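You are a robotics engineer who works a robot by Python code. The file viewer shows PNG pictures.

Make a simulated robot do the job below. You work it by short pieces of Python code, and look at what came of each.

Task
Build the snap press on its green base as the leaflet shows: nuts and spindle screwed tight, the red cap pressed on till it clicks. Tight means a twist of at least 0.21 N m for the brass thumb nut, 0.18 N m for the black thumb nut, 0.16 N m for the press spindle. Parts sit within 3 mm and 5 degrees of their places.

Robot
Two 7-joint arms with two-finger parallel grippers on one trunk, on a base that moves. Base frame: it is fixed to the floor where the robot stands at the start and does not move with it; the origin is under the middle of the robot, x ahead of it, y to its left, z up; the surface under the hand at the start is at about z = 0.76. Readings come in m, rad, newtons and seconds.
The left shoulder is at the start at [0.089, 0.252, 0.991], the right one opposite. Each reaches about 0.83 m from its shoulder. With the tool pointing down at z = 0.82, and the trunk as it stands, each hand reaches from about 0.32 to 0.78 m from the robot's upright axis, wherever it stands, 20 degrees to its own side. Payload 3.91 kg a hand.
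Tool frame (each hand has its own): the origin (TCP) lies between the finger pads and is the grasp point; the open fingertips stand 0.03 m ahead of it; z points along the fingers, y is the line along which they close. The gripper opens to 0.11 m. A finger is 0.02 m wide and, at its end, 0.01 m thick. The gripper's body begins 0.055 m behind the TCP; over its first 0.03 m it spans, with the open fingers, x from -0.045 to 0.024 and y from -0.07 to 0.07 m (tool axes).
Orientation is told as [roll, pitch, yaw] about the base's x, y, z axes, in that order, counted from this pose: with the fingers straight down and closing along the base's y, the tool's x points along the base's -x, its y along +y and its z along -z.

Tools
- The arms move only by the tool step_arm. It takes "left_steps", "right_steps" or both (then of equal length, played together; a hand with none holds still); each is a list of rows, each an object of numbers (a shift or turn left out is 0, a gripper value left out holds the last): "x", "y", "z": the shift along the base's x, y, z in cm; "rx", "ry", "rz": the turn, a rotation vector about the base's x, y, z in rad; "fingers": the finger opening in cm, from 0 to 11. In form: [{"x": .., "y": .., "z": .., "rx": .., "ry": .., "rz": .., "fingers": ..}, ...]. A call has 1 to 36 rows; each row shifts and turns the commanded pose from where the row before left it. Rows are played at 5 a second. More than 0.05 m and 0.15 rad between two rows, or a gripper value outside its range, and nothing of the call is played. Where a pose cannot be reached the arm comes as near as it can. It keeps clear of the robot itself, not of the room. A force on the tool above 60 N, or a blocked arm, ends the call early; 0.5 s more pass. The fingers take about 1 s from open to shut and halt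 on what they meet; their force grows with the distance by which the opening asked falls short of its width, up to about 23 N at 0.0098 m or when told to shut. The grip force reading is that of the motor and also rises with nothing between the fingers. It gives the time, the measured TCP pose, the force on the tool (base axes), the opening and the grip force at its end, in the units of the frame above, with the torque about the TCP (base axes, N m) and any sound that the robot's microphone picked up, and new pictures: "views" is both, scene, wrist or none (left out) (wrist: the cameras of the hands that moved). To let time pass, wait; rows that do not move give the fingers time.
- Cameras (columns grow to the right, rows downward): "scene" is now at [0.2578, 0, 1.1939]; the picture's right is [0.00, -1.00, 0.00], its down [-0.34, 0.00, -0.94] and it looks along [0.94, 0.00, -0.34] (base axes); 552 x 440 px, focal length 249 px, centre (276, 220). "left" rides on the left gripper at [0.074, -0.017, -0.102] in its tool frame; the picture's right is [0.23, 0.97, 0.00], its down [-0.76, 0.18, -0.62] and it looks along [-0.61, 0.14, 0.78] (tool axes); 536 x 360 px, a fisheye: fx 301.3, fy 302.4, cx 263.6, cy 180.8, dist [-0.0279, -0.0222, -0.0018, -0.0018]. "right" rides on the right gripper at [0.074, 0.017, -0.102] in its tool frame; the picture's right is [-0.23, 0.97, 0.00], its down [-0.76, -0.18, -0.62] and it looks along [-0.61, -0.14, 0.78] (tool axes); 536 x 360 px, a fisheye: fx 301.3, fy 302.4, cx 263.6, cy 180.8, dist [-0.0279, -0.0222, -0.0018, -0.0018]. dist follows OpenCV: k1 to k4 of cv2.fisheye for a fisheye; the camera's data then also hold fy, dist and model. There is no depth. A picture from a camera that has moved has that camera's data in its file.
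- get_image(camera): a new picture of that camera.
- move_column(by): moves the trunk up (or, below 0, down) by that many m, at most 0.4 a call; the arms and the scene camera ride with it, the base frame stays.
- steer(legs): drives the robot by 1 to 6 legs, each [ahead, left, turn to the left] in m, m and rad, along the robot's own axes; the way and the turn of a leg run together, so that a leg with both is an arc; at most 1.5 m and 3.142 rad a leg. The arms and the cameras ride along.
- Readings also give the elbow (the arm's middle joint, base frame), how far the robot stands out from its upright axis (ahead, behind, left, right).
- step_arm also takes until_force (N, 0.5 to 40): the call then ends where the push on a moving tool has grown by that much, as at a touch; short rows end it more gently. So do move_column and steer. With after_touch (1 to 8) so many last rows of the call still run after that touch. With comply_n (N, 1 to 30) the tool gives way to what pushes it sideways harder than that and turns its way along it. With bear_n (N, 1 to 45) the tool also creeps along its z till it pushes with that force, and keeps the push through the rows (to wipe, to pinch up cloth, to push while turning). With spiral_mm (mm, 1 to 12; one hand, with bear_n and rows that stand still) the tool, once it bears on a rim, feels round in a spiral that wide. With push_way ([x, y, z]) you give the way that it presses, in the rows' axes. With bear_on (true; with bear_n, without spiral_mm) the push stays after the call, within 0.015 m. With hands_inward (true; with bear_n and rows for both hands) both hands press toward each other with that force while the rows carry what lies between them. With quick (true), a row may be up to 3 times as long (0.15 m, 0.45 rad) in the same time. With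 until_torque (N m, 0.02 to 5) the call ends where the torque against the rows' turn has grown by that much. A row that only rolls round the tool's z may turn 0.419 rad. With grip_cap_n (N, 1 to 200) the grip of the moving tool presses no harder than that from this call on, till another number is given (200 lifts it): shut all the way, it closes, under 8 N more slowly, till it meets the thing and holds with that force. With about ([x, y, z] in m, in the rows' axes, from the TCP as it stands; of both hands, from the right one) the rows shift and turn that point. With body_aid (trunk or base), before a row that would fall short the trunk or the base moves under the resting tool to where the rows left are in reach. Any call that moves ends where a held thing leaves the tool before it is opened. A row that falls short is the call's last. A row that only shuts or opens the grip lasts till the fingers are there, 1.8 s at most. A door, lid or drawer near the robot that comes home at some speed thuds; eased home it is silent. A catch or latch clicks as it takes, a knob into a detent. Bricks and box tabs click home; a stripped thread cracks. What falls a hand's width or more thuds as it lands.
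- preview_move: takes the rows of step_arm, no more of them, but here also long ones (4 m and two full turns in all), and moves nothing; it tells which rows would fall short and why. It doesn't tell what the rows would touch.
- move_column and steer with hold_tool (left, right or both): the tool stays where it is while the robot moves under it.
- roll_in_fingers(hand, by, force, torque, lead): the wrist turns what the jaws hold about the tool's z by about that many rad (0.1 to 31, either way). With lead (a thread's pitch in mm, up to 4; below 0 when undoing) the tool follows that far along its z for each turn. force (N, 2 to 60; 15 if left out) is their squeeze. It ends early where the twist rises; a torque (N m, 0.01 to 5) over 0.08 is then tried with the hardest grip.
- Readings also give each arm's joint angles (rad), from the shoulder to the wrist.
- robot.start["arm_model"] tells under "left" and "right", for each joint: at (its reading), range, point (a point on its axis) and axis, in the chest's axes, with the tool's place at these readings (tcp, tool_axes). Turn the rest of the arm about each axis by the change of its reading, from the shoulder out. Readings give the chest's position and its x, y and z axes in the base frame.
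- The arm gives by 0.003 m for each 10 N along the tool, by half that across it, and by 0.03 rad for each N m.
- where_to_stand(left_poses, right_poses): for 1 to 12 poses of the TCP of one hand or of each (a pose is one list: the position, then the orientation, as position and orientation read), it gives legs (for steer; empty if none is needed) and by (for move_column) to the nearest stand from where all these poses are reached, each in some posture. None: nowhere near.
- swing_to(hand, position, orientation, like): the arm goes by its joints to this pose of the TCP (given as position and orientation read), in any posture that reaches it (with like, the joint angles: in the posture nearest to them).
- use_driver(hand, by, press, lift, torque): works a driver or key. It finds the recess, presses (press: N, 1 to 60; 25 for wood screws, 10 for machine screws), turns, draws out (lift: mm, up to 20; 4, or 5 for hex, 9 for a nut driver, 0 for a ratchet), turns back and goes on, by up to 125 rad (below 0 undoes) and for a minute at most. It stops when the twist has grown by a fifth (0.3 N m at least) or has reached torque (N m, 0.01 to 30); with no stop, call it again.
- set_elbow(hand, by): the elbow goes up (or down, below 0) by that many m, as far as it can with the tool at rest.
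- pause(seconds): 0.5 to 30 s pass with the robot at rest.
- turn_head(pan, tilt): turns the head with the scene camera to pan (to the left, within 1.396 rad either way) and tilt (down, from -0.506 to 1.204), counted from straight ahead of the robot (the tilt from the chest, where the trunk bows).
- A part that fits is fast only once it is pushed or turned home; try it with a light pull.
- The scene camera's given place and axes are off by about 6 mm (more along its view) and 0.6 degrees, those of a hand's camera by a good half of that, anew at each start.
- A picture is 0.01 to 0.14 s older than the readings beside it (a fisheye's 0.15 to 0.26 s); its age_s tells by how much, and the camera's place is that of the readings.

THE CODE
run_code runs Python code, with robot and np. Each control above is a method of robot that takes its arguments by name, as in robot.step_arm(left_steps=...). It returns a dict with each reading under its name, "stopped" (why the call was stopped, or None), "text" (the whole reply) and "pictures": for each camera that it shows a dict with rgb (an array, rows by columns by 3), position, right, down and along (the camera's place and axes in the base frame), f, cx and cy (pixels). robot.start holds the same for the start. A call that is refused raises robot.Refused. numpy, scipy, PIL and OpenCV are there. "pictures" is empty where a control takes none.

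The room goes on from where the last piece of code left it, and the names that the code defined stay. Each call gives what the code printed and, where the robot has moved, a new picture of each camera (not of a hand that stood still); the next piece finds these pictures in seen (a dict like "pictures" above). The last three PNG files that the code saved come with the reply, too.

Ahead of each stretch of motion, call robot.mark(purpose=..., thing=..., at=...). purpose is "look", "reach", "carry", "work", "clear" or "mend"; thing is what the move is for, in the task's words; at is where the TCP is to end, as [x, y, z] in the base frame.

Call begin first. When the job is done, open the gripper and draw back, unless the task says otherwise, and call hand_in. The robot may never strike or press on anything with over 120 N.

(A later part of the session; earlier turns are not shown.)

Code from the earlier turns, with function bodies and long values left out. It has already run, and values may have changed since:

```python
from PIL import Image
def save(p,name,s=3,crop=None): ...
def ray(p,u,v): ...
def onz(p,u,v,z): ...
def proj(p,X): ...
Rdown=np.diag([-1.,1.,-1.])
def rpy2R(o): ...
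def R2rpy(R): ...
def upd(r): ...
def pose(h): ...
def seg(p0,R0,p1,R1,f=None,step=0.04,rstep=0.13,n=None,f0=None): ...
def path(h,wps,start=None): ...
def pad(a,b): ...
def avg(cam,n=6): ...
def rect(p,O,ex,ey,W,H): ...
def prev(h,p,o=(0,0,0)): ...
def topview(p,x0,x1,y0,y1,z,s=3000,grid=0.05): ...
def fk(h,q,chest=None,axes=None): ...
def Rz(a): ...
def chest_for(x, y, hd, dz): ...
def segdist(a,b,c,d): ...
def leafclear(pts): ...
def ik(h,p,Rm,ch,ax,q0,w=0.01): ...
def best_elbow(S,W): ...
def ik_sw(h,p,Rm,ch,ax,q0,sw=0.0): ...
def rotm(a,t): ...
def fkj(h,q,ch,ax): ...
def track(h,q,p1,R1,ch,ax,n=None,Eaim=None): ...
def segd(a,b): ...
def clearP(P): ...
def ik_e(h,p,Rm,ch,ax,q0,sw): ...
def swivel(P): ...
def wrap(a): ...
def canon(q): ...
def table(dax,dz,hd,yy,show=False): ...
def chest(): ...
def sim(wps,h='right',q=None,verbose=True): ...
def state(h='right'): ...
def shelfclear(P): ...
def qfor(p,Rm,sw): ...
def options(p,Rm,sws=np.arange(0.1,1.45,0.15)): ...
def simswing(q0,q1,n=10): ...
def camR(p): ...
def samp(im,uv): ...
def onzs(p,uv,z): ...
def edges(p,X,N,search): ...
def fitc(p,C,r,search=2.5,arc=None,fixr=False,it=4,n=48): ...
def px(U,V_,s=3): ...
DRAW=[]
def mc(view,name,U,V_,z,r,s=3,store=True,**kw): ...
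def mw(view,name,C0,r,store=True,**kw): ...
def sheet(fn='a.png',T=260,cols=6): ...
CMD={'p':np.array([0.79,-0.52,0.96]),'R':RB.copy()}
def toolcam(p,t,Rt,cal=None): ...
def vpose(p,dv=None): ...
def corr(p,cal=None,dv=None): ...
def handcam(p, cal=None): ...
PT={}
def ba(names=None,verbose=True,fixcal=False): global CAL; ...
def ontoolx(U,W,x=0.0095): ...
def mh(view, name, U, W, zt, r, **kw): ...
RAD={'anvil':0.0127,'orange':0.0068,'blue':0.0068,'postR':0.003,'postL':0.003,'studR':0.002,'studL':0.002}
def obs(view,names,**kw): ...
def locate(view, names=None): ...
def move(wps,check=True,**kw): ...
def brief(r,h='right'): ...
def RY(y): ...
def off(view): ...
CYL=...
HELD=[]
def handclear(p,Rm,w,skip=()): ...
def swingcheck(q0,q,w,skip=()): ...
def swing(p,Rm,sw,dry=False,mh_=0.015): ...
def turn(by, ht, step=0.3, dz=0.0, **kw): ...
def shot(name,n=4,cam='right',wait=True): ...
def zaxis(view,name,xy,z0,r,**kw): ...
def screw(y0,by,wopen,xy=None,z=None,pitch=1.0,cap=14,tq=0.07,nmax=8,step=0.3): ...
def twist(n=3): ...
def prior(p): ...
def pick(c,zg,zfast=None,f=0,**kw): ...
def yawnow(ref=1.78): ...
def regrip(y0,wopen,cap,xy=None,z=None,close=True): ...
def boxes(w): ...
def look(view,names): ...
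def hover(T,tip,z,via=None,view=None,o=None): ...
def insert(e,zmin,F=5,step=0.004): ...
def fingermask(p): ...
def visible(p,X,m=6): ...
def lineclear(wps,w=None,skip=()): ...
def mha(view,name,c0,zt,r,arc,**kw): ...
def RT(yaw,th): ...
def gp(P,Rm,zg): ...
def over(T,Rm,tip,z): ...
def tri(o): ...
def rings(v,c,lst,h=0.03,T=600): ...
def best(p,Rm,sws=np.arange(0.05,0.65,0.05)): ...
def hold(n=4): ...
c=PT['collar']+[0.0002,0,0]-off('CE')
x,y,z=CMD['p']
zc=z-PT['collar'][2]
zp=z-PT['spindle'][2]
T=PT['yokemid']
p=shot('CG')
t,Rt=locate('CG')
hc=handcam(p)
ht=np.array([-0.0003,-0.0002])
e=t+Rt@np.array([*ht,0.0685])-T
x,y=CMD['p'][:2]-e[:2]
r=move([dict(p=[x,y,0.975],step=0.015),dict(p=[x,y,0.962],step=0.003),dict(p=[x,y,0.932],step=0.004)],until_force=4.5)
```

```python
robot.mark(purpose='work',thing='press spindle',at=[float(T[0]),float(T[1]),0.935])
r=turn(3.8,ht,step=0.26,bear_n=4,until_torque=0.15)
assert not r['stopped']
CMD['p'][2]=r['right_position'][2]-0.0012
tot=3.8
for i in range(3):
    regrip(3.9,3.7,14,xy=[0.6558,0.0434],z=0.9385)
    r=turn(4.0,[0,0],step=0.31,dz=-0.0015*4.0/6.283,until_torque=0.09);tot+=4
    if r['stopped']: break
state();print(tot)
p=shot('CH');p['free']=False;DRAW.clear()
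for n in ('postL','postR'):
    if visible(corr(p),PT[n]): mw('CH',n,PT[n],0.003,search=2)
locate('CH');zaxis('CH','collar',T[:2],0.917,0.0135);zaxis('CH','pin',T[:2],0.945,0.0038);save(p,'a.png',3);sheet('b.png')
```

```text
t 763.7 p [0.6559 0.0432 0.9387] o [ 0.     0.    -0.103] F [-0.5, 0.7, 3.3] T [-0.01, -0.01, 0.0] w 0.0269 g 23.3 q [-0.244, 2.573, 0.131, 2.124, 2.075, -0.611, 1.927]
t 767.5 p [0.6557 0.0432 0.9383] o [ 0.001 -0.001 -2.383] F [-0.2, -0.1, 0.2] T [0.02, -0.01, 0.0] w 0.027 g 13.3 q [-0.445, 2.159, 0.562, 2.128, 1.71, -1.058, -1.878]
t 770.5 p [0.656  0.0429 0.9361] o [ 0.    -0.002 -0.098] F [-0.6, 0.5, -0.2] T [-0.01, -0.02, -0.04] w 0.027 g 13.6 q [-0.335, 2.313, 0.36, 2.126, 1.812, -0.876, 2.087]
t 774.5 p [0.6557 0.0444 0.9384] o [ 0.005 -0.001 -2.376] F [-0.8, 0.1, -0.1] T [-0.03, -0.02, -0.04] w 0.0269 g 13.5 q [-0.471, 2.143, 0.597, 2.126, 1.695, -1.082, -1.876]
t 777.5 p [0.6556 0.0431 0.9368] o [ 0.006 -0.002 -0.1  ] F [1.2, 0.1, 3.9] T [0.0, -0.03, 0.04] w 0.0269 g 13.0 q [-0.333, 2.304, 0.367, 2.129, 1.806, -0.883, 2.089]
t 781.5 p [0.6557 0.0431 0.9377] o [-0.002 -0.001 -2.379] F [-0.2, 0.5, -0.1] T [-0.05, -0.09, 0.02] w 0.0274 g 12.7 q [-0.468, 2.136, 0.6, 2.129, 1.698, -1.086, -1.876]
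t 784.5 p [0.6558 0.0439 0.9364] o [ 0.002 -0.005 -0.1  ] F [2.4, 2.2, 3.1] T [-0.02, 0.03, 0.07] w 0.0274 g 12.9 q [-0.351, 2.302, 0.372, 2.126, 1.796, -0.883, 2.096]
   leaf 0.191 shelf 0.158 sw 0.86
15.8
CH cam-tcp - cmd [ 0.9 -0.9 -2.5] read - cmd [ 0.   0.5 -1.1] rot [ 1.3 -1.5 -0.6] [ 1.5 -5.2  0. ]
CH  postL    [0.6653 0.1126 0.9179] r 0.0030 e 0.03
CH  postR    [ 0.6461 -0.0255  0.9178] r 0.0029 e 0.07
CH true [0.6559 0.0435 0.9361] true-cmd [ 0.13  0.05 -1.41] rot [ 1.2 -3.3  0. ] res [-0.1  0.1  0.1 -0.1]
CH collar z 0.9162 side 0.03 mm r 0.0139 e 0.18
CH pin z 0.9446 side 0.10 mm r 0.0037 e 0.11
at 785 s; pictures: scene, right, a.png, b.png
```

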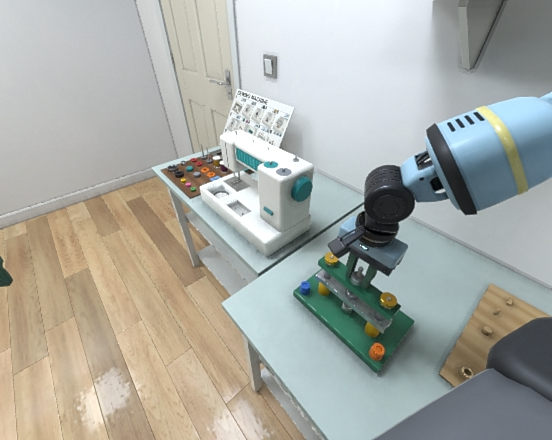

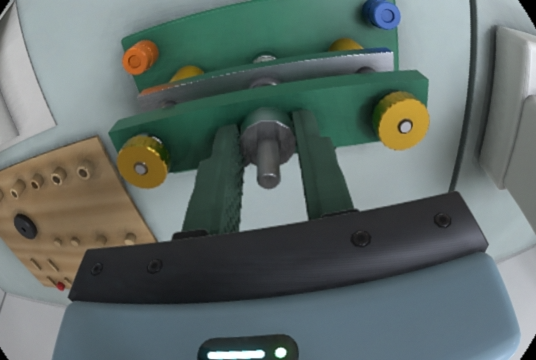

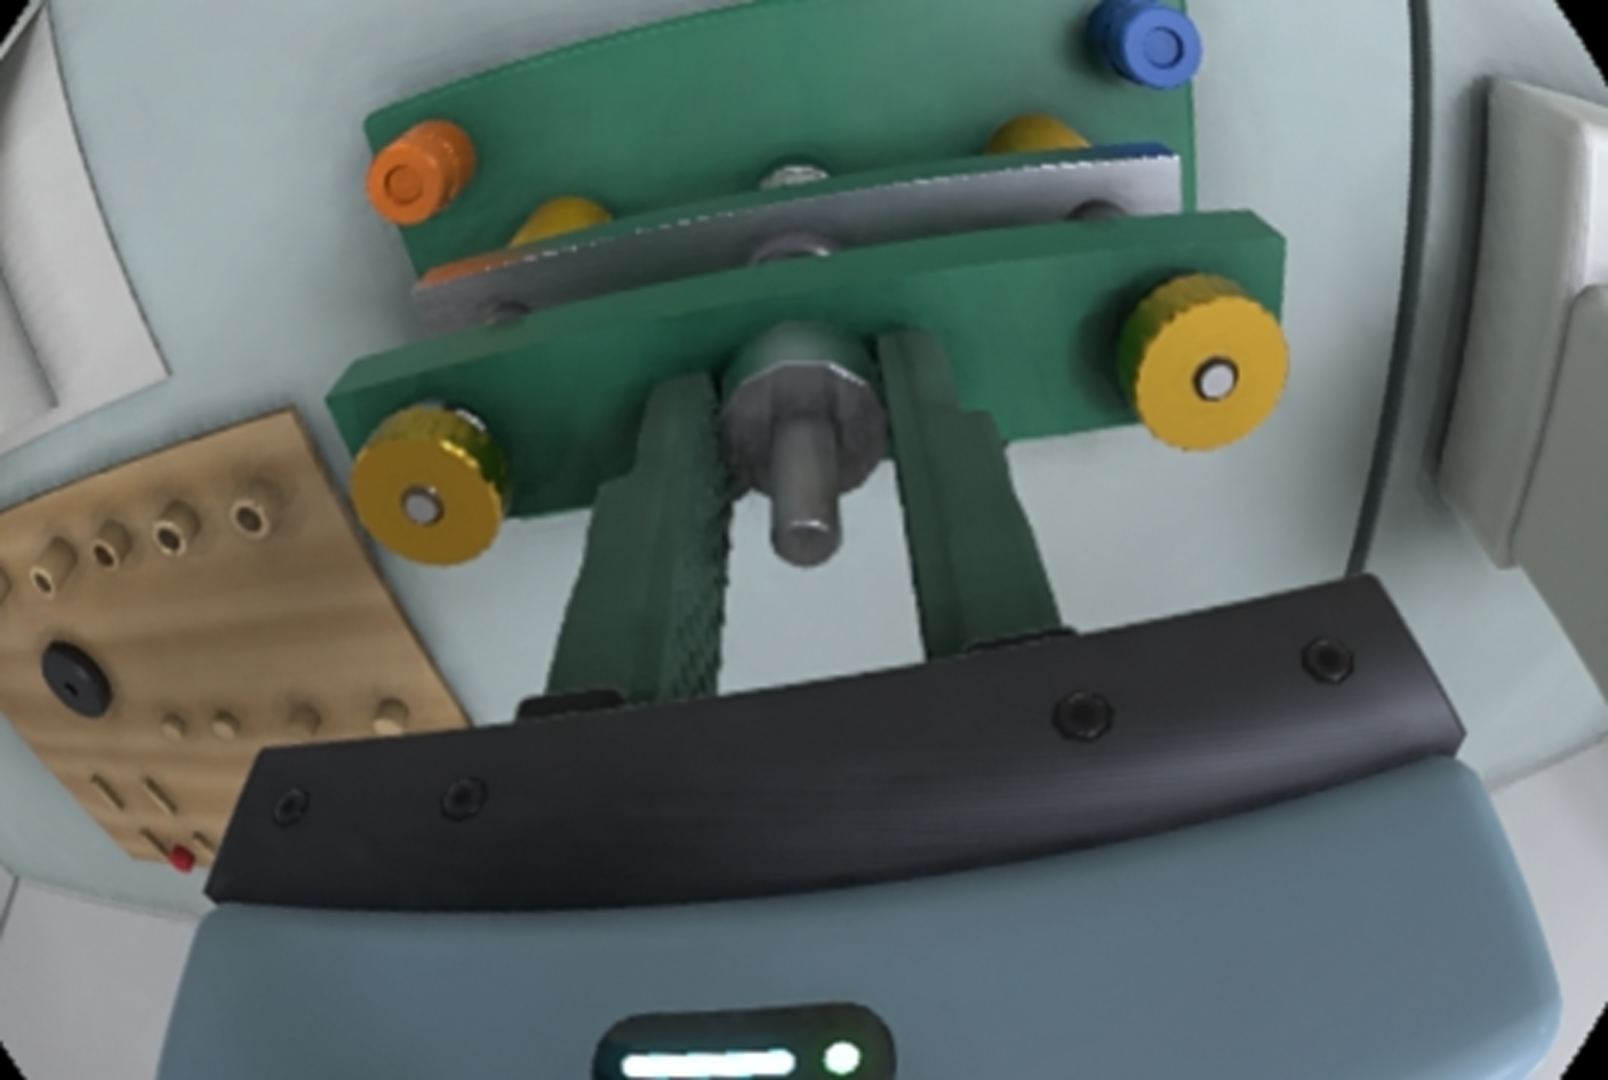

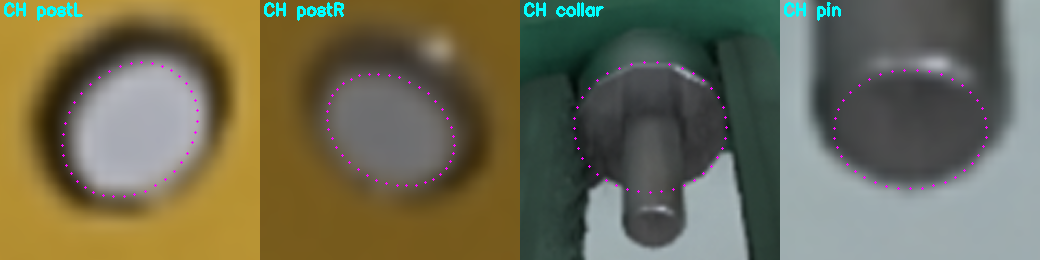

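```python
for i in range(4):
    regrip(3.9,3.7,14,xy=[0.6558,0.0434],z=0.938)
    r=turn(4.0,[0,0],step=0.28,dz=-0.0015*4.0/6.283,until_torque=0.10)
    if r['stopped']:
        tot+=wrap(3.9-r['right_orientation'][2]-2)+2;break
    tot+=4
state();print(tot)
p=shot('CI');p['free']=False;DRAW.clear()
for n in ('postL','postR'):
    if visible(corr(p),PT[n]): mw('CI',n,PT[n],0.003,search=2)
try: locate('CI')
except Exception as ex: print(ex)
zaxis('CI','collar',T[:2],0.9145,0.0135);zaxis('CI','pin',T[:2],0.9425,0.0038);save(p,'a.png',3);sheet('b.png')
```

```text
t 788.9 p [0.6554 0.0439 0.936 ] o [-0.001 -0.001 -2.378] F [-0.3, 0.1, 0.6] T [0.02, 0.03, -0.02] w 0.0269 g 13.5 q [-0.476, 2.143, 0.595, 2.126, 1.689, -1.075, -1.874]
t 792.3 p [0.6574 0.0431 0.9345] o [ 0.001  0.    -0.098] F [0.1, 0.8, 0.1] T [-0.01, -0.04, -0.01] w 0.0265 g 13.2 q [-0.335, 2.295, 0.375, 2.128, 1.803, -0.894, 2.087]
t 796.1 p [0.656  0.044  0.9367] o [-0.005 -0.003 -2.377] F [-0.4, 0.4, -1.1] T [0.0, 0.02, -0.02] w 0.0273 g 13.1 q [-0.461, 2.143, 0.586, 2.129, 1.7, -1.073, -1.883]
t 799.5 p [0.6564 0.0429 0.9356] o [-0.002 -0.002 -0.098] F [0.3, -0.3, 2.2] T [-0.05, -0.02, 0.02] w 0.0273 g 12.9 q [-0.346, 2.29, 0.384, 2.128, 1.794, -0.899, 2.093]
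t 803.5 p [0.6559 0.0425 0.9358] o [-0.003 -0.003 -2.383] F [-0.7, 0.3, 0.0] T [-0.02, 0.01, 0.0] w 0.0271 g 13.2 q [-0.48, 2.136, 0.602, 2.128, 1.688, -1.079, -1.873]
t 805.0 p [0.6565 0.0427 0.9357] o [-0.002 -0.003  2.865] F [0.2, 0.9, 0.5] T [-0.12, -0.02, -0.04] w 0.0268 g 13.3 q [-0.457, 2.161, 0.559, 2.124, 1.702, -1.044, -0.841] stopped in row 6 (right hand): the torque grew by the amount asked; the commanded pose is now the measured one
   leaf 0.178 shelf 0.156 sw 1.05
24.835
CI cam-tcp - cmd [ 2.2 -0.6 -0.7] read - cmd [ 0.7 -0.7  0. ] rot [4.1 1.8 1.5] [ 2.7  2.3 -0. ]
CI  postL    [0.6664 0.1125 0.9179] r 0.0029 e 0.04
CI  postR    [ 0.6469 -0.0264  0.9178] r 0.0029 e 0.03
CI true [0.6562 0.0433 0.9353] true-cmd [ 0.44 -0.06 -0.43] rot [3.8 2.1 1.4] res [-0.2 -0.1  0.2  0.3]
CI collar z 0.9147 side 0.30 mm r 0.0137 e 0.12
CI pin z 0.9425 side 0.13 mm r 0.0040 e 0.06
at 806 s; pictures: scene, right, a.png, b.png
```

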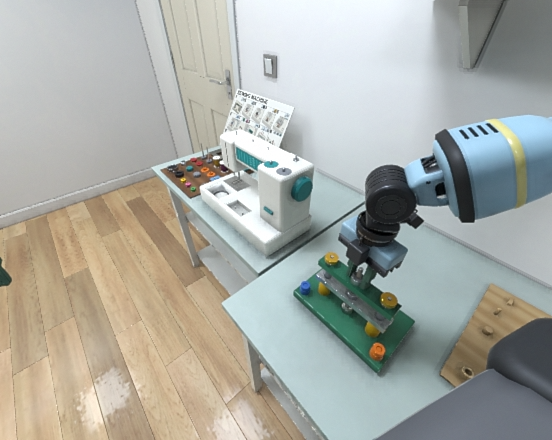

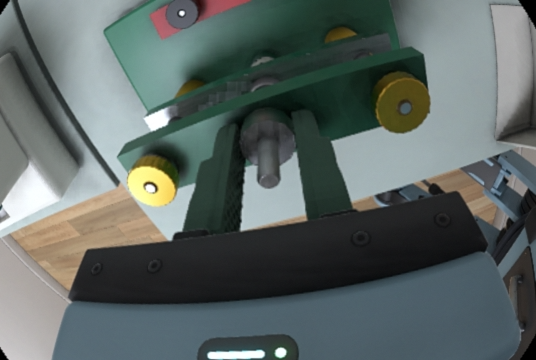

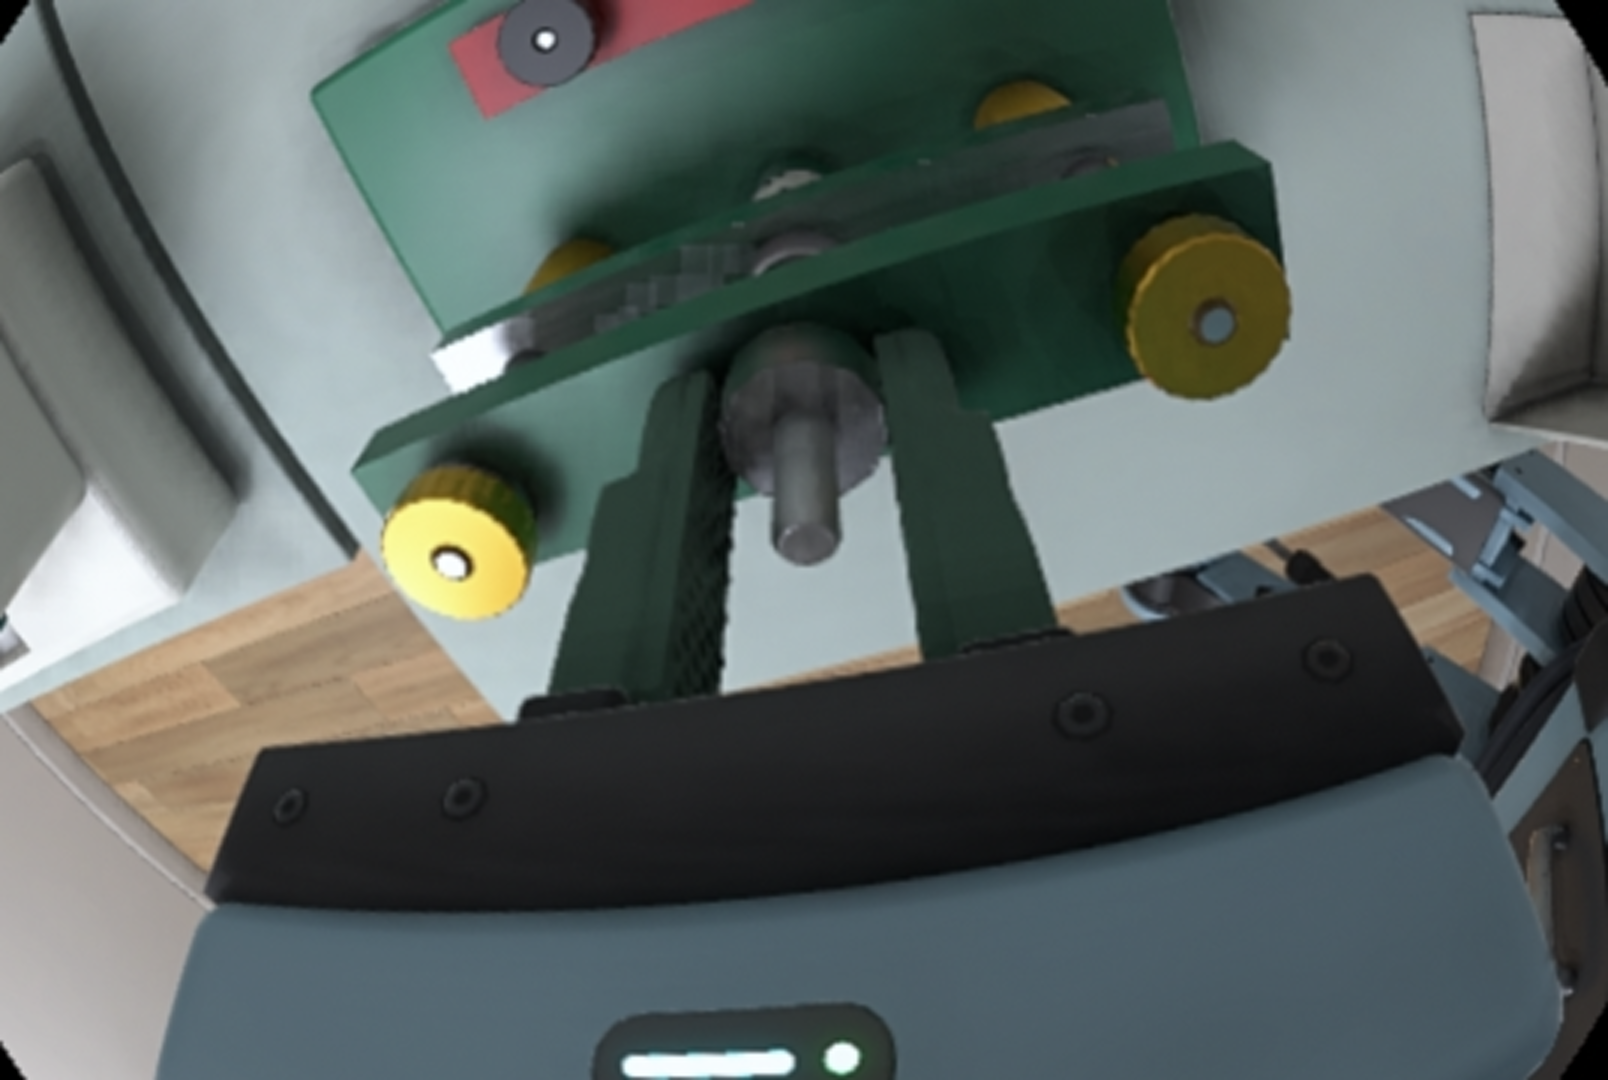

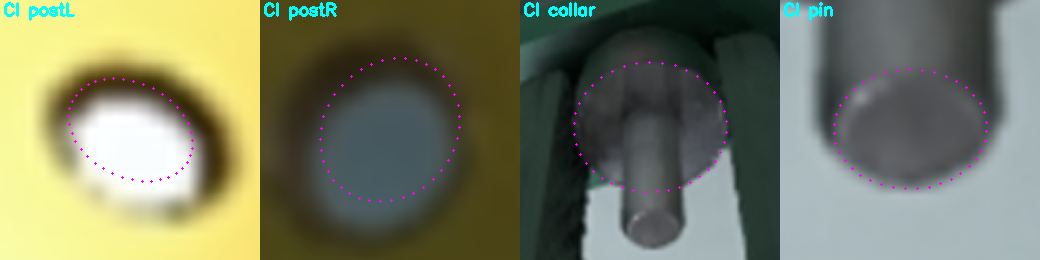

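```python
r=upd(robot.step_arm(right_steps=[{'fingers':0},{}],grip_cap_n=200));brief(r)
tz=[]
for i in range(10):
    r=upd(robot.step_arm(right_steps=[{'rz':-0.035}]*2));tz.append(r['right_wrist_torque'][2]);brief(r)
    if len(tz)>=2 and (tz[-1]+tz[-2])/2>=0.235: break
print(tz)
```

```text
t 806.0 p [0.6565 0.0427 0.9357] o [-0.002 -0.003  2.865] F [-0.8, 0.3, 0.4] T [0.0, -0.02, -0.04] w 0.0263 g 22.3 q [-0.457, 2.161, 0.559, 2.124, 1.702, -1.044, -0.841]
t 806.7 p [0.6565 0.0427 0.9356] o [-0.002 -0.004  2.795] F [0.4, 0.0, 0.2] T [-0.01, -0.02, 0.09] w 0.0263 g 22.3 q [-0.456, 2.162, 0.553, 2.124, 1.703, -1.04, -0.771]
t 807.3 p [0.6565 0.0427 0.9356] o [-0.002 -0.004  2.728] F [0.4, -0.4, 0.9] T [0.01, 0.02, 0.15] w 0.0263 g 22.1 q [-0.452, 2.166, 0.55, 2.126, 1.705, -1.038, -0.705]
t 808.0 p [0.6565 0.0427 0.9356] o [-0.002 -0.004  2.655] F [0.4, 0.0, 0.1] T [0.0, 0.03, 0.18] w 0.0263 g 22.6 q [-0.45, 2.168, 0.545, 2.126, 1.705, -1.035, -0.632]
t 808.7 p [0.6565 0.0427 0.9356] o [-0.001 -0.002  2.588] F [0.2, -0.8, 0.7] T [-0.01, 0.02, 0.26] w 0.0263 g 22.8 q [-0.447, 2.171, 0.541, 2.126, 1.707, -1.031, -0.564]
t 809.4 p [0.6564 0.0427 0.9356] o [-0.002 -0.004  2.519] F [-0.5, -0.4, 0.4] T [0.0, -0.01, 0.26] w 0.0265 g 22.8 q [-0.445, 2.173, 0.538, 2.126, 1.709, -1.028, -0.496]
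[0.09, 0.15, 0.18, 0.26, 0.26]
at 809 s; pictures: scene, right
```

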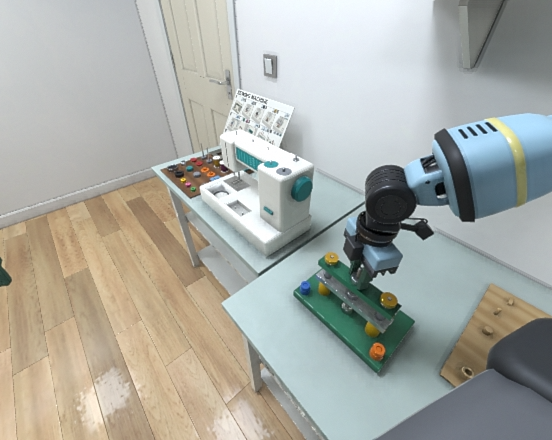

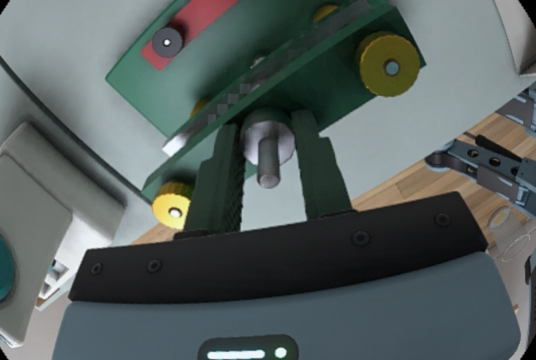

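```python
CMD['p']=np.array([0.6562,0.0433,0.9354]);CMD['R']=RY(2.515)
robot.mark(purpose='clear',thing='press spindle',at=[0.6562,0.0433,1.005])
HELD.clear();CYL['pin']=(0.6558,0.0433,0.005,0.943);CYL['collar']=(0.6558,0.0433,0.014,0.915)
r=move([dict(f=4.0),dict(p=[0.6562,0.0433,1.005],step=0.025,f=7.0)])
p=shot('CJ');DRAW.clear()
for n in ('postL','postR'):
    if visible(corr(p),PT[n]): mw('CJ',n,PT[n],0.003,search=2)
locate('CJ');Cpin,_=mw('CJ','pin',[T[0],T[1],0.9425],0.004,search=2)
CYL.pop('wheel');c=PT['wheel'];print(c)
robot.mark(purpose='reach',thing='black handwheel',at=[float(c[0]),float(c[1]),0.80])
options([c[0],c[1],0.86],RY(1.43),[0.35,0.45,0.55]);print(handclear(np.array([c[0],c[1],0.80]),RY(1.43),0.07))
r=swing([c[0],c[1],0.862],RY(1.43),0.48)
p=shot('CK')
mw('CK','wheel',PT['wheel'],0.006,search=2)
for n in ('peg3','peg4'):
    if visible(corr(p),PT[n]): mw('CK',n,PT[n],RAD[n])
t,Rt=locate('CK')
Cw,rw=mw('CK','wheelo',PT['wheel'],0.028,store=False,search=3)
save(p,'a.png',3);sheet('b.png')
```

```text
t 810.9 p [0.6557 0.0436 1.0057] o [-0.002 -0.004  2.511] F [0.2, 0.5, 0.3] T [-0.02, 0.0, -0.01] w 0.0703 g 0.1 q [-0.274, 2.143, 0.578, 2.131, 1.855, -1.185, -0.553]
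   leaf 0.185 shelf 0.147 sw 1.11
CJ cam-tcp - cmd [-0.4 -1.2 -0.3] read - cmd [-0.5  0.3  0.5] rot [ 2.9  0.4 -1.9] [ 4.   2.1 -4. ]
CJ  postR    [ 0.6456 -0.0256  0.9178] r 0.0029 e 0.04
CJ true [0.6564 0.0431 1.0049] true-cmd [ 0.19 -0.25 -0.08] rot [ 3.4  1.1 -2.8] res [-0.  -0.1]
CJ  pin      [0.6561 0.0437 0.9425] r 0.0036 e 0.09
[ 0.7452 -0.4547  0.7815]
 sw 0.35 [ 1.02  2.31 -1.91  2.01  2.08 -0.38 -1.1 ] margin 0.26 j2 leaf 0.187 shelf 0.216
 sw 0.45 [ 1.13  2.34 -1.94  2.01  1.95 -0.46 -1.01] margin 0.23 j2 leaf 0.183 shelf 0.230
 sw 0.55 [ 1.23  2.37 -1.96  2.01  1.85 -0.55 -0.96] margin 0.20 j2 leaf 0.179 shelf 0.242
(0.0207, 'holder/finger')
swing leaf 0.183 sink 0.000 (0.0373, 'holder/finger') [ 1.15  2.35 -1.94  2.01  1.92 -0.49 -1.  ]
t 816.7 p [ 0.745  -0.4552  0.8627] o [-0.004 -0.001  1.428] F [0.2, 0.7, -0.4] T [0.01, 0.0, -0.01] w 0.0703 g 0.0 q [1.141, 2.351, -1.936, 2.007, 1.937, -0.476, -1.011]
   leaf 0.183 shelf 0.233 sw 0.47
CK cam-tcp - cmd [ 0.2 -0.3 -0. ] read - cmd [-0.3 -0.5  0.6] rot [-0.8 -4.3 -0.6] [-1.6 -3.8 -2. ]
CK  wheel    [ 0.745  -0.454   0.7815] r 0.0062 e 0.07
CK  peg3     [ 0.8106 -0.3518  0.7735] r 0.0074 e 0.11
CK  peg4     [ 0.8035 -0.4014  0.7735] r 0.0075 e 0.13
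CK true [ 0.7453 -0.4552  0.8618] true-cmd [ 0.12 -0.59 -0.23] rot [-1.4 -4.  -1.3] res [-0.1 -0.   0.1 -0.  -0.  -0.1]
CK  wheelo   [ 0.745  -0.4562  0.7815] r 0.0286 e 0.14
at 817 s; pictures: scene, right, a.png, b.png
```

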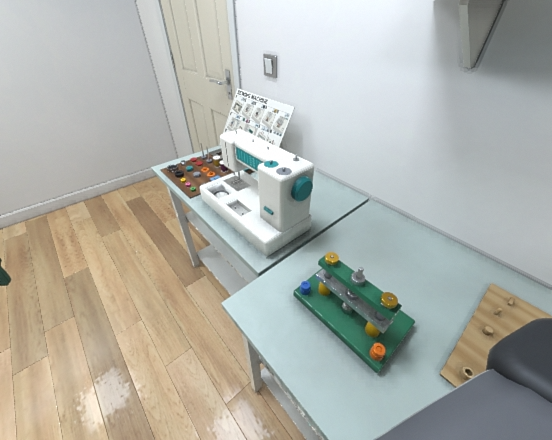

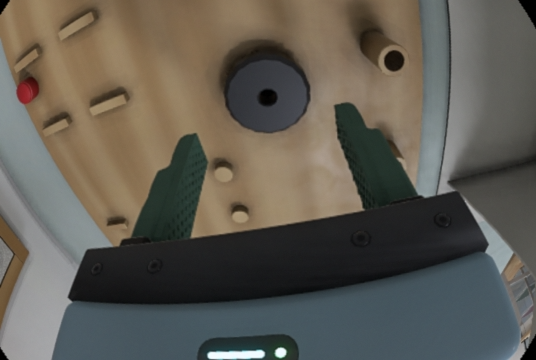

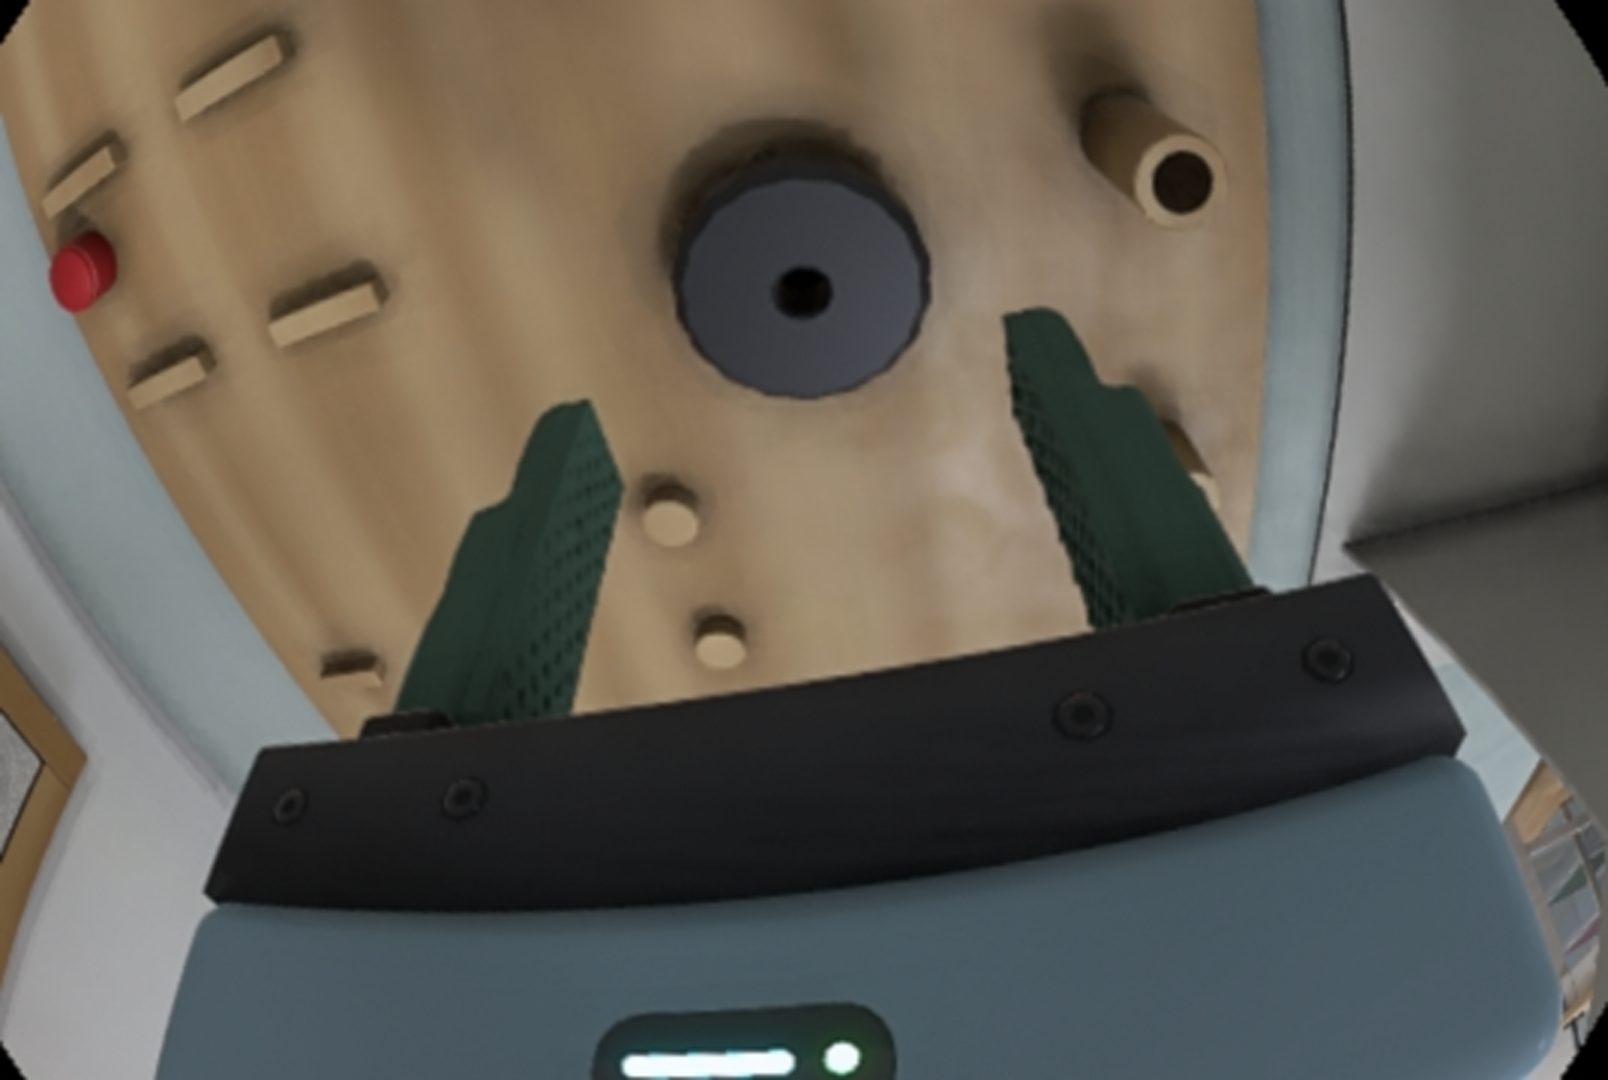

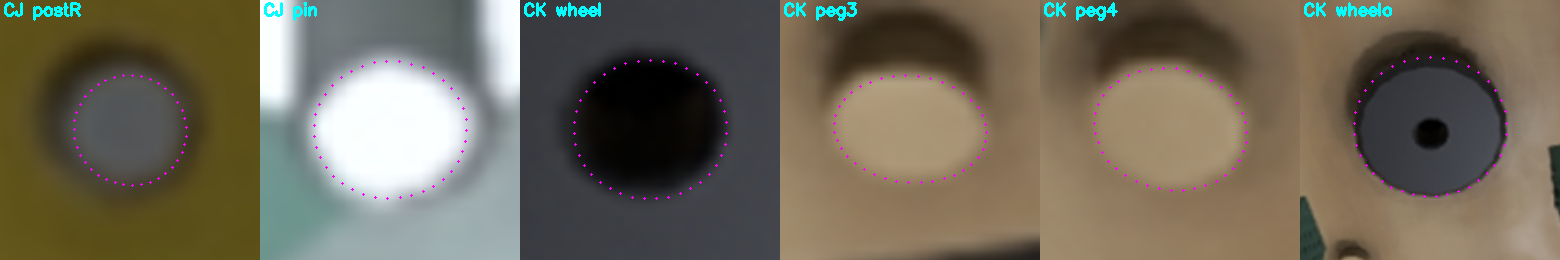

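```python
c=PT['wheel']-off('CK')
r=pick(c,0.7998,zfast=0.82)
x,y,z=CMD['p'];zw=z-PT['wheel'][2]
PT['pin']=np.array([0.6559,0.0434,0.9425]);RAD['pin']=0.0037;T=PT['pin']
robot.mark(purpose='carry',thing='black handwheel',at=[float(T[0]),float(T[1]),0.948])
assert 0.052<r['right_width']<0.06
r=move([dict(p=[x,y,z+0.01],step=0.006),dict(p=[x+0.02,y+0.04,0.93],step=0.03)])
HELD.append(('wheel',(-0.029,-0.029,0.018),(0.029,0.029,0.034)))
r=swing([T[0],T[1],1.025],RY(1.43),1.05)
p=shot('CL');DRAW.clear();save(p,'a.png',3)
print(proj(corr(p),[PT['pin'],PT['postR'],PT['studL'],PT['studR']])*3+1)
```

```text
t 817.9 p [ 0.7454 -0.454   0.8195] o [-0.004 -0.001  1.428] F [0.5, -0.3, 0.1] T [0.01, 0.01, 0.0] w 0.0703 g 0.0 q [1.15, 2.227, -2.026, 1.951, 1.888, -0.368, -0.949]
   leaf 0.174 shelf 0.222 sw 0.38
t 819.3 p [ 0.7452 -0.4545  0.7998] o [-0.004  0.001  1.428] F [0.2, -0.7, -0.3] T [-0.01, 0.0, 0.0] w 0.0703 g 0.0 q [1.155, 2.166, -2.068, 1.922, 1.869, -0.318, -0.92]
   leaf 0.171 shelf 0.215 sw 0.34
t 820.4 p [ 0.7452 -0.4545  0.7999] o [-0.004  0.001  1.428] F [-0.8, 0.3, 0.0] T [0.01, 0.01, 0.04] w 0.0558 g 23.8 q [1.154, 2.166, -2.068, 1.922, 1.869, -0.316, -0.918]
   leaf 0.171 shelf 0.215 sw 0.34
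t 822.3 p [ 0.7652 -0.4159  0.9295] o [-0.004  0.001  1.428] F [0.1, 0.1, -0.5] T [-0.02, -0.04, -0.01] w 0.0558 g 22.3 q [1.084, 2.463, -1.679, 2.079, 2.005, -0.667, -0.958]
   leaf 0.200 shelf 0.217 sw 0.60
swing leaf 0.190 sink 0.000 (0.0367, 'pin/wheel') [-0.18  2.2   0.51  2.12  1.94 -1.17  0.49]
t 827.0 p [0.6556 0.0438 1.0239] o [-0.002  0.002  1.433] F [0.3, 0.0, -0.9] T [-0.02, 0.02, 0.05] w 0.0558 g 23.1 q [-0.166, 2.208, 0.496, 2.122, 1.948, -1.162, 0.48]
   leaf 0.191 shelf 0.150 sw 1.03
CL cam-tcp - cmd [-0.2 -0.7 -0.7] read - cmd [-0.2  0.3 -1.1] rot [-3.  -2.4  5.3] [-2.3 -1.7  3. ]
[[800.7586 288.5799]
 [731.8549 -19.2253]
 [632.9833 292.0212]
 [569.6816  99.2503]]
at 828 s; pictures: scene, right, a.png
```

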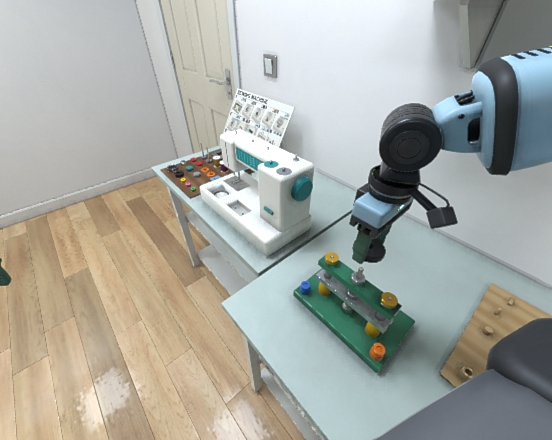

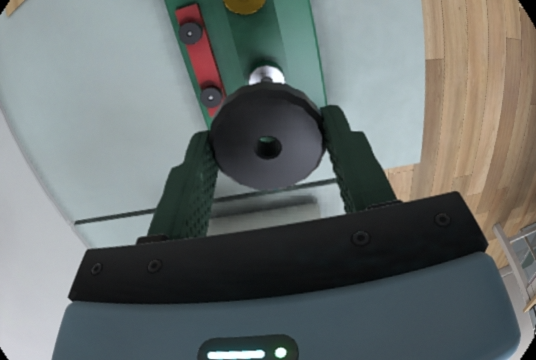

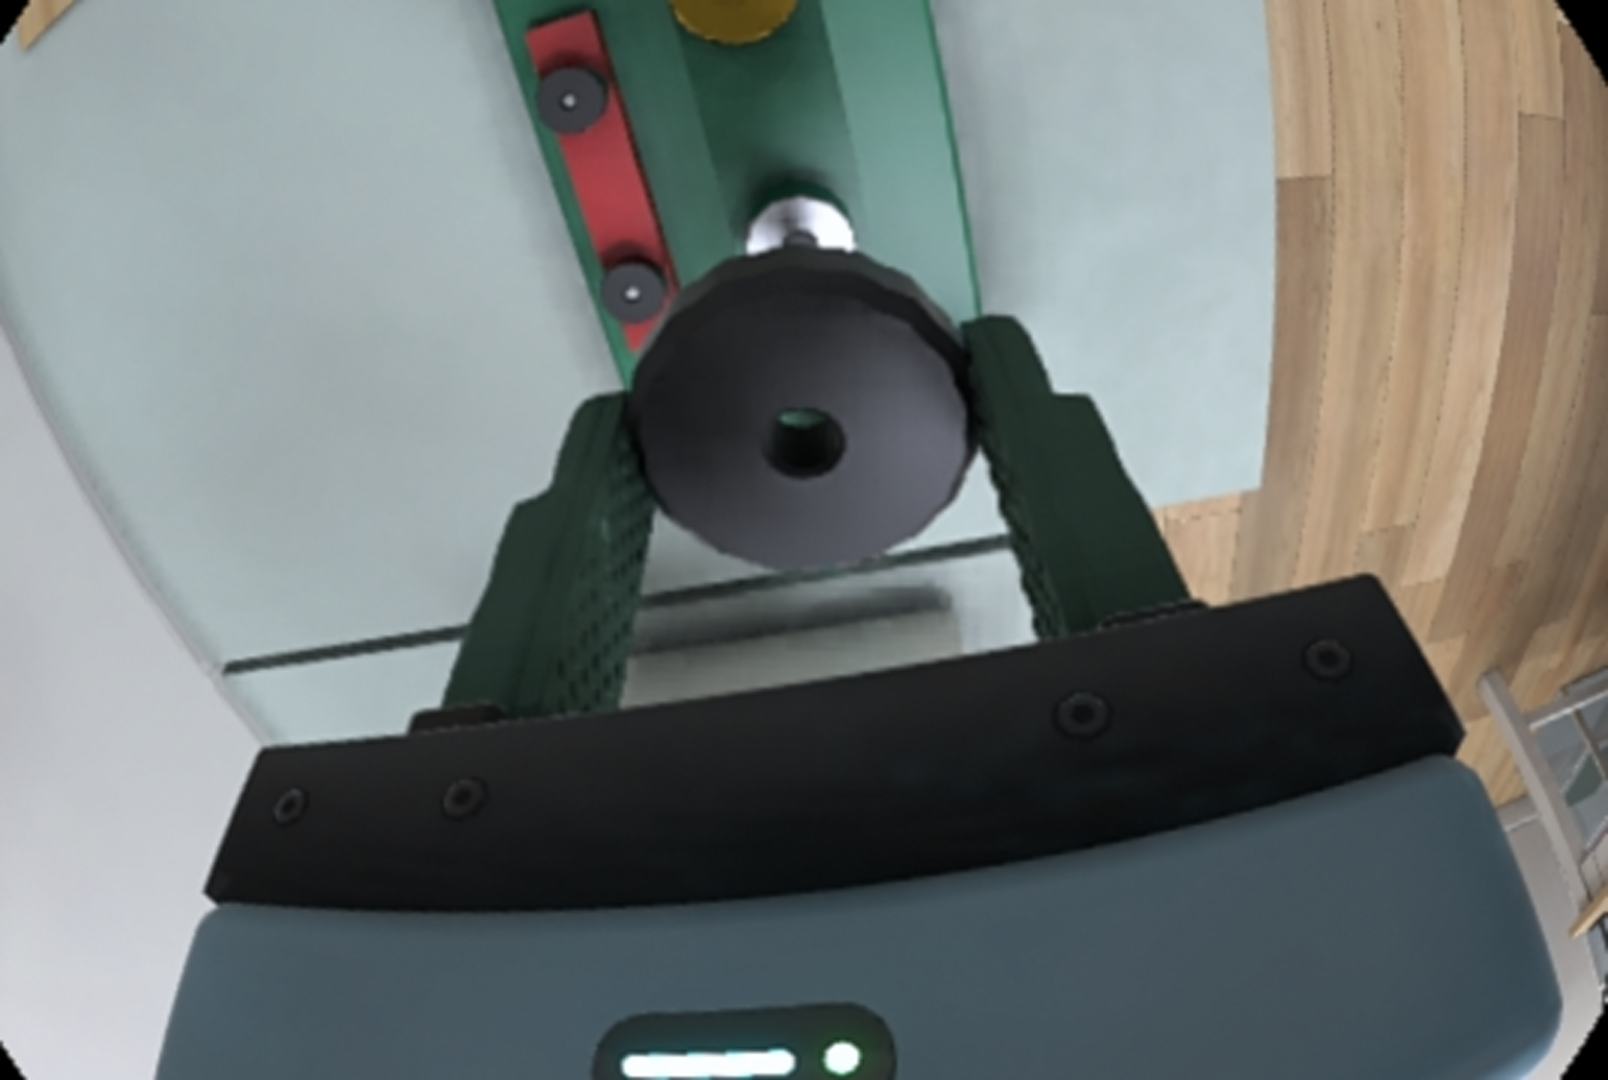

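```python
for n in ('studL','studR'): mw('CL',n,PT[n],RAD[n],search=1.3)
t,Rt=locate('CL')
Cw=mha('CL','wheel',(0,0),zw,0.0064,None)
e=t+Rt@np.array([Cw[0],Cw[1],0.033])-PT['pin'];print(e)
assert np.hypot(*e[:2])<0.0025
x,y=CMD['p'][:2]-e[:2]
r=move([dict(p=[x,y,0.982],step=0.016),dict(p=[x,y,0.968],step=0.003),dict(p=[x,y,0.943],step=0.004)],until_force=4.5)
sheet('b.png')
```

```text
CL  studL    [0.735  0.0731 0.8102] r 0.0020 e 0.08
CL  studR    [ 0.7239 -0.006   0.8102] r 0.0018 e 0.06
CL true [0.6555 0.0432 1.0245] true-cmd [-0.37 -0.23 -0.47] rot [-2.8 -1.7  4.1] res [-0.  -0.1  0.1 -0. ]
CL wheel tool [-0.0004 -0.0001  0.0183] r 0.0067 e 0.07
[-0.0002  0.0001  0.049 ]
t 832.2 p [0.656  0.0434 0.9473] o [-0.002  0.002  1.433] F [-0.8, 0.5, 0.0] T [0.02, -0.03, -0.01] w 0.0558 g 23.2 q [-0.347, 2.239, 0.443, 2.129, 1.785, -0.979, 0.559] stopped in row 15 (right hand): the force on the tool changed by as much as was asked; the commanded pose now lies on the row's line, as far along as the tool got
   leaf 0.187 shelf 0.154 sw 0.95
at 832 s; pictures: scene, right, b.png
```

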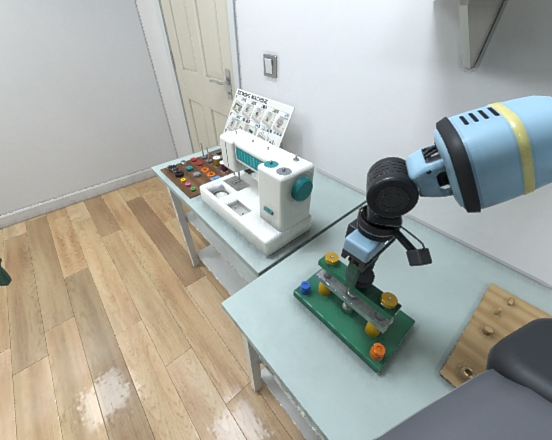

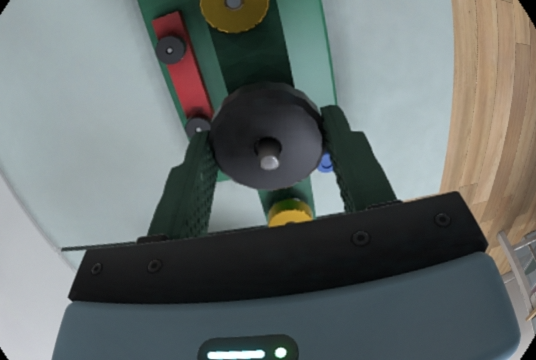

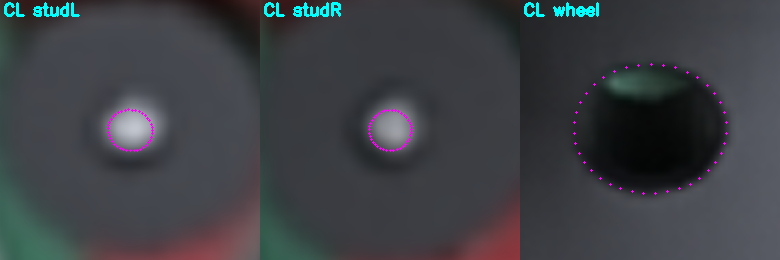

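```python
x,y=CMD['p'][:2]
robot.mark(purpose='clear',thing='black handwheel',at=[float(x),float(y),1.005])
HELD.clear();CYL['wheelon']=(0.6559,0.0434,0.029,0.93)
r=move([dict(f=6.8),dict(p=[x,y,0.975],step=0.025),dict(p=[x,y,1.005],step=0.03,f=3.4)])
p=shot('CM');DRAW.clear()
for n in ('studL','studR'): mw('CM',n,PT[n],RAD[n],search=1.3)
locate('CM');mw('CM','pin',PT['pin'],0.0037,search=2);zaxis('CM','wheeltop',PT['pin'][:2],0.9295,0.0265)
sheet('b.png')
cc=[0.9313,-0.5525]
Image.fromarray(np.vstack([np.hstack([rings(v,cc,[(0.7665,0.01),(0.78,0.01)],h=0.02,T=400) for v in vs]) for vs in (('CK','CA','AW'),('AT','AV','CF'))])).save('a.png')
```

```text
t 833.9 p [0.656  0.0425 1.0055] o [-0.003  0.001  1.425] F [-1.3, 0.6, -0.5] T [0.01, -0.01, 0.03] w 0.0339 g 0.1 q [-0.204, 2.213, 0.475, 2.135, 1.908, -1.112, 0.508]
   leaf 0.190 shelf 0.150 sw 1.01
CM cam-tcp - cmd [-0.1  0.2 -0.1] read - cmd [-0.2 -0.9  0.4] rot [-0.6 -3.4 -2.2] [-1.4 -2.8 -5. ]
CM  studL    [0.7355 0.0738 0.8102] r 0.0018 e 0.06
CM  studR    [ 0.7244 -0.0053  0.8102] r 0.0018 e 0.05
CM true [0.6554 0.0425 1.0048] true-cmd [-0.7  -0.76 -0.23] rot [-1.5 -2.5 -3.8] res [-0.  -0.2  0.1 -0.1]
CM  pin      [0.6555 0.0433 0.9425] r 0.0037 e 0.04
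CM wheeltop z 0.9310 side 0.62 mm r 0.0265 e 0.25
at 834 s; pictures: scene, right, b.png, a.png
```

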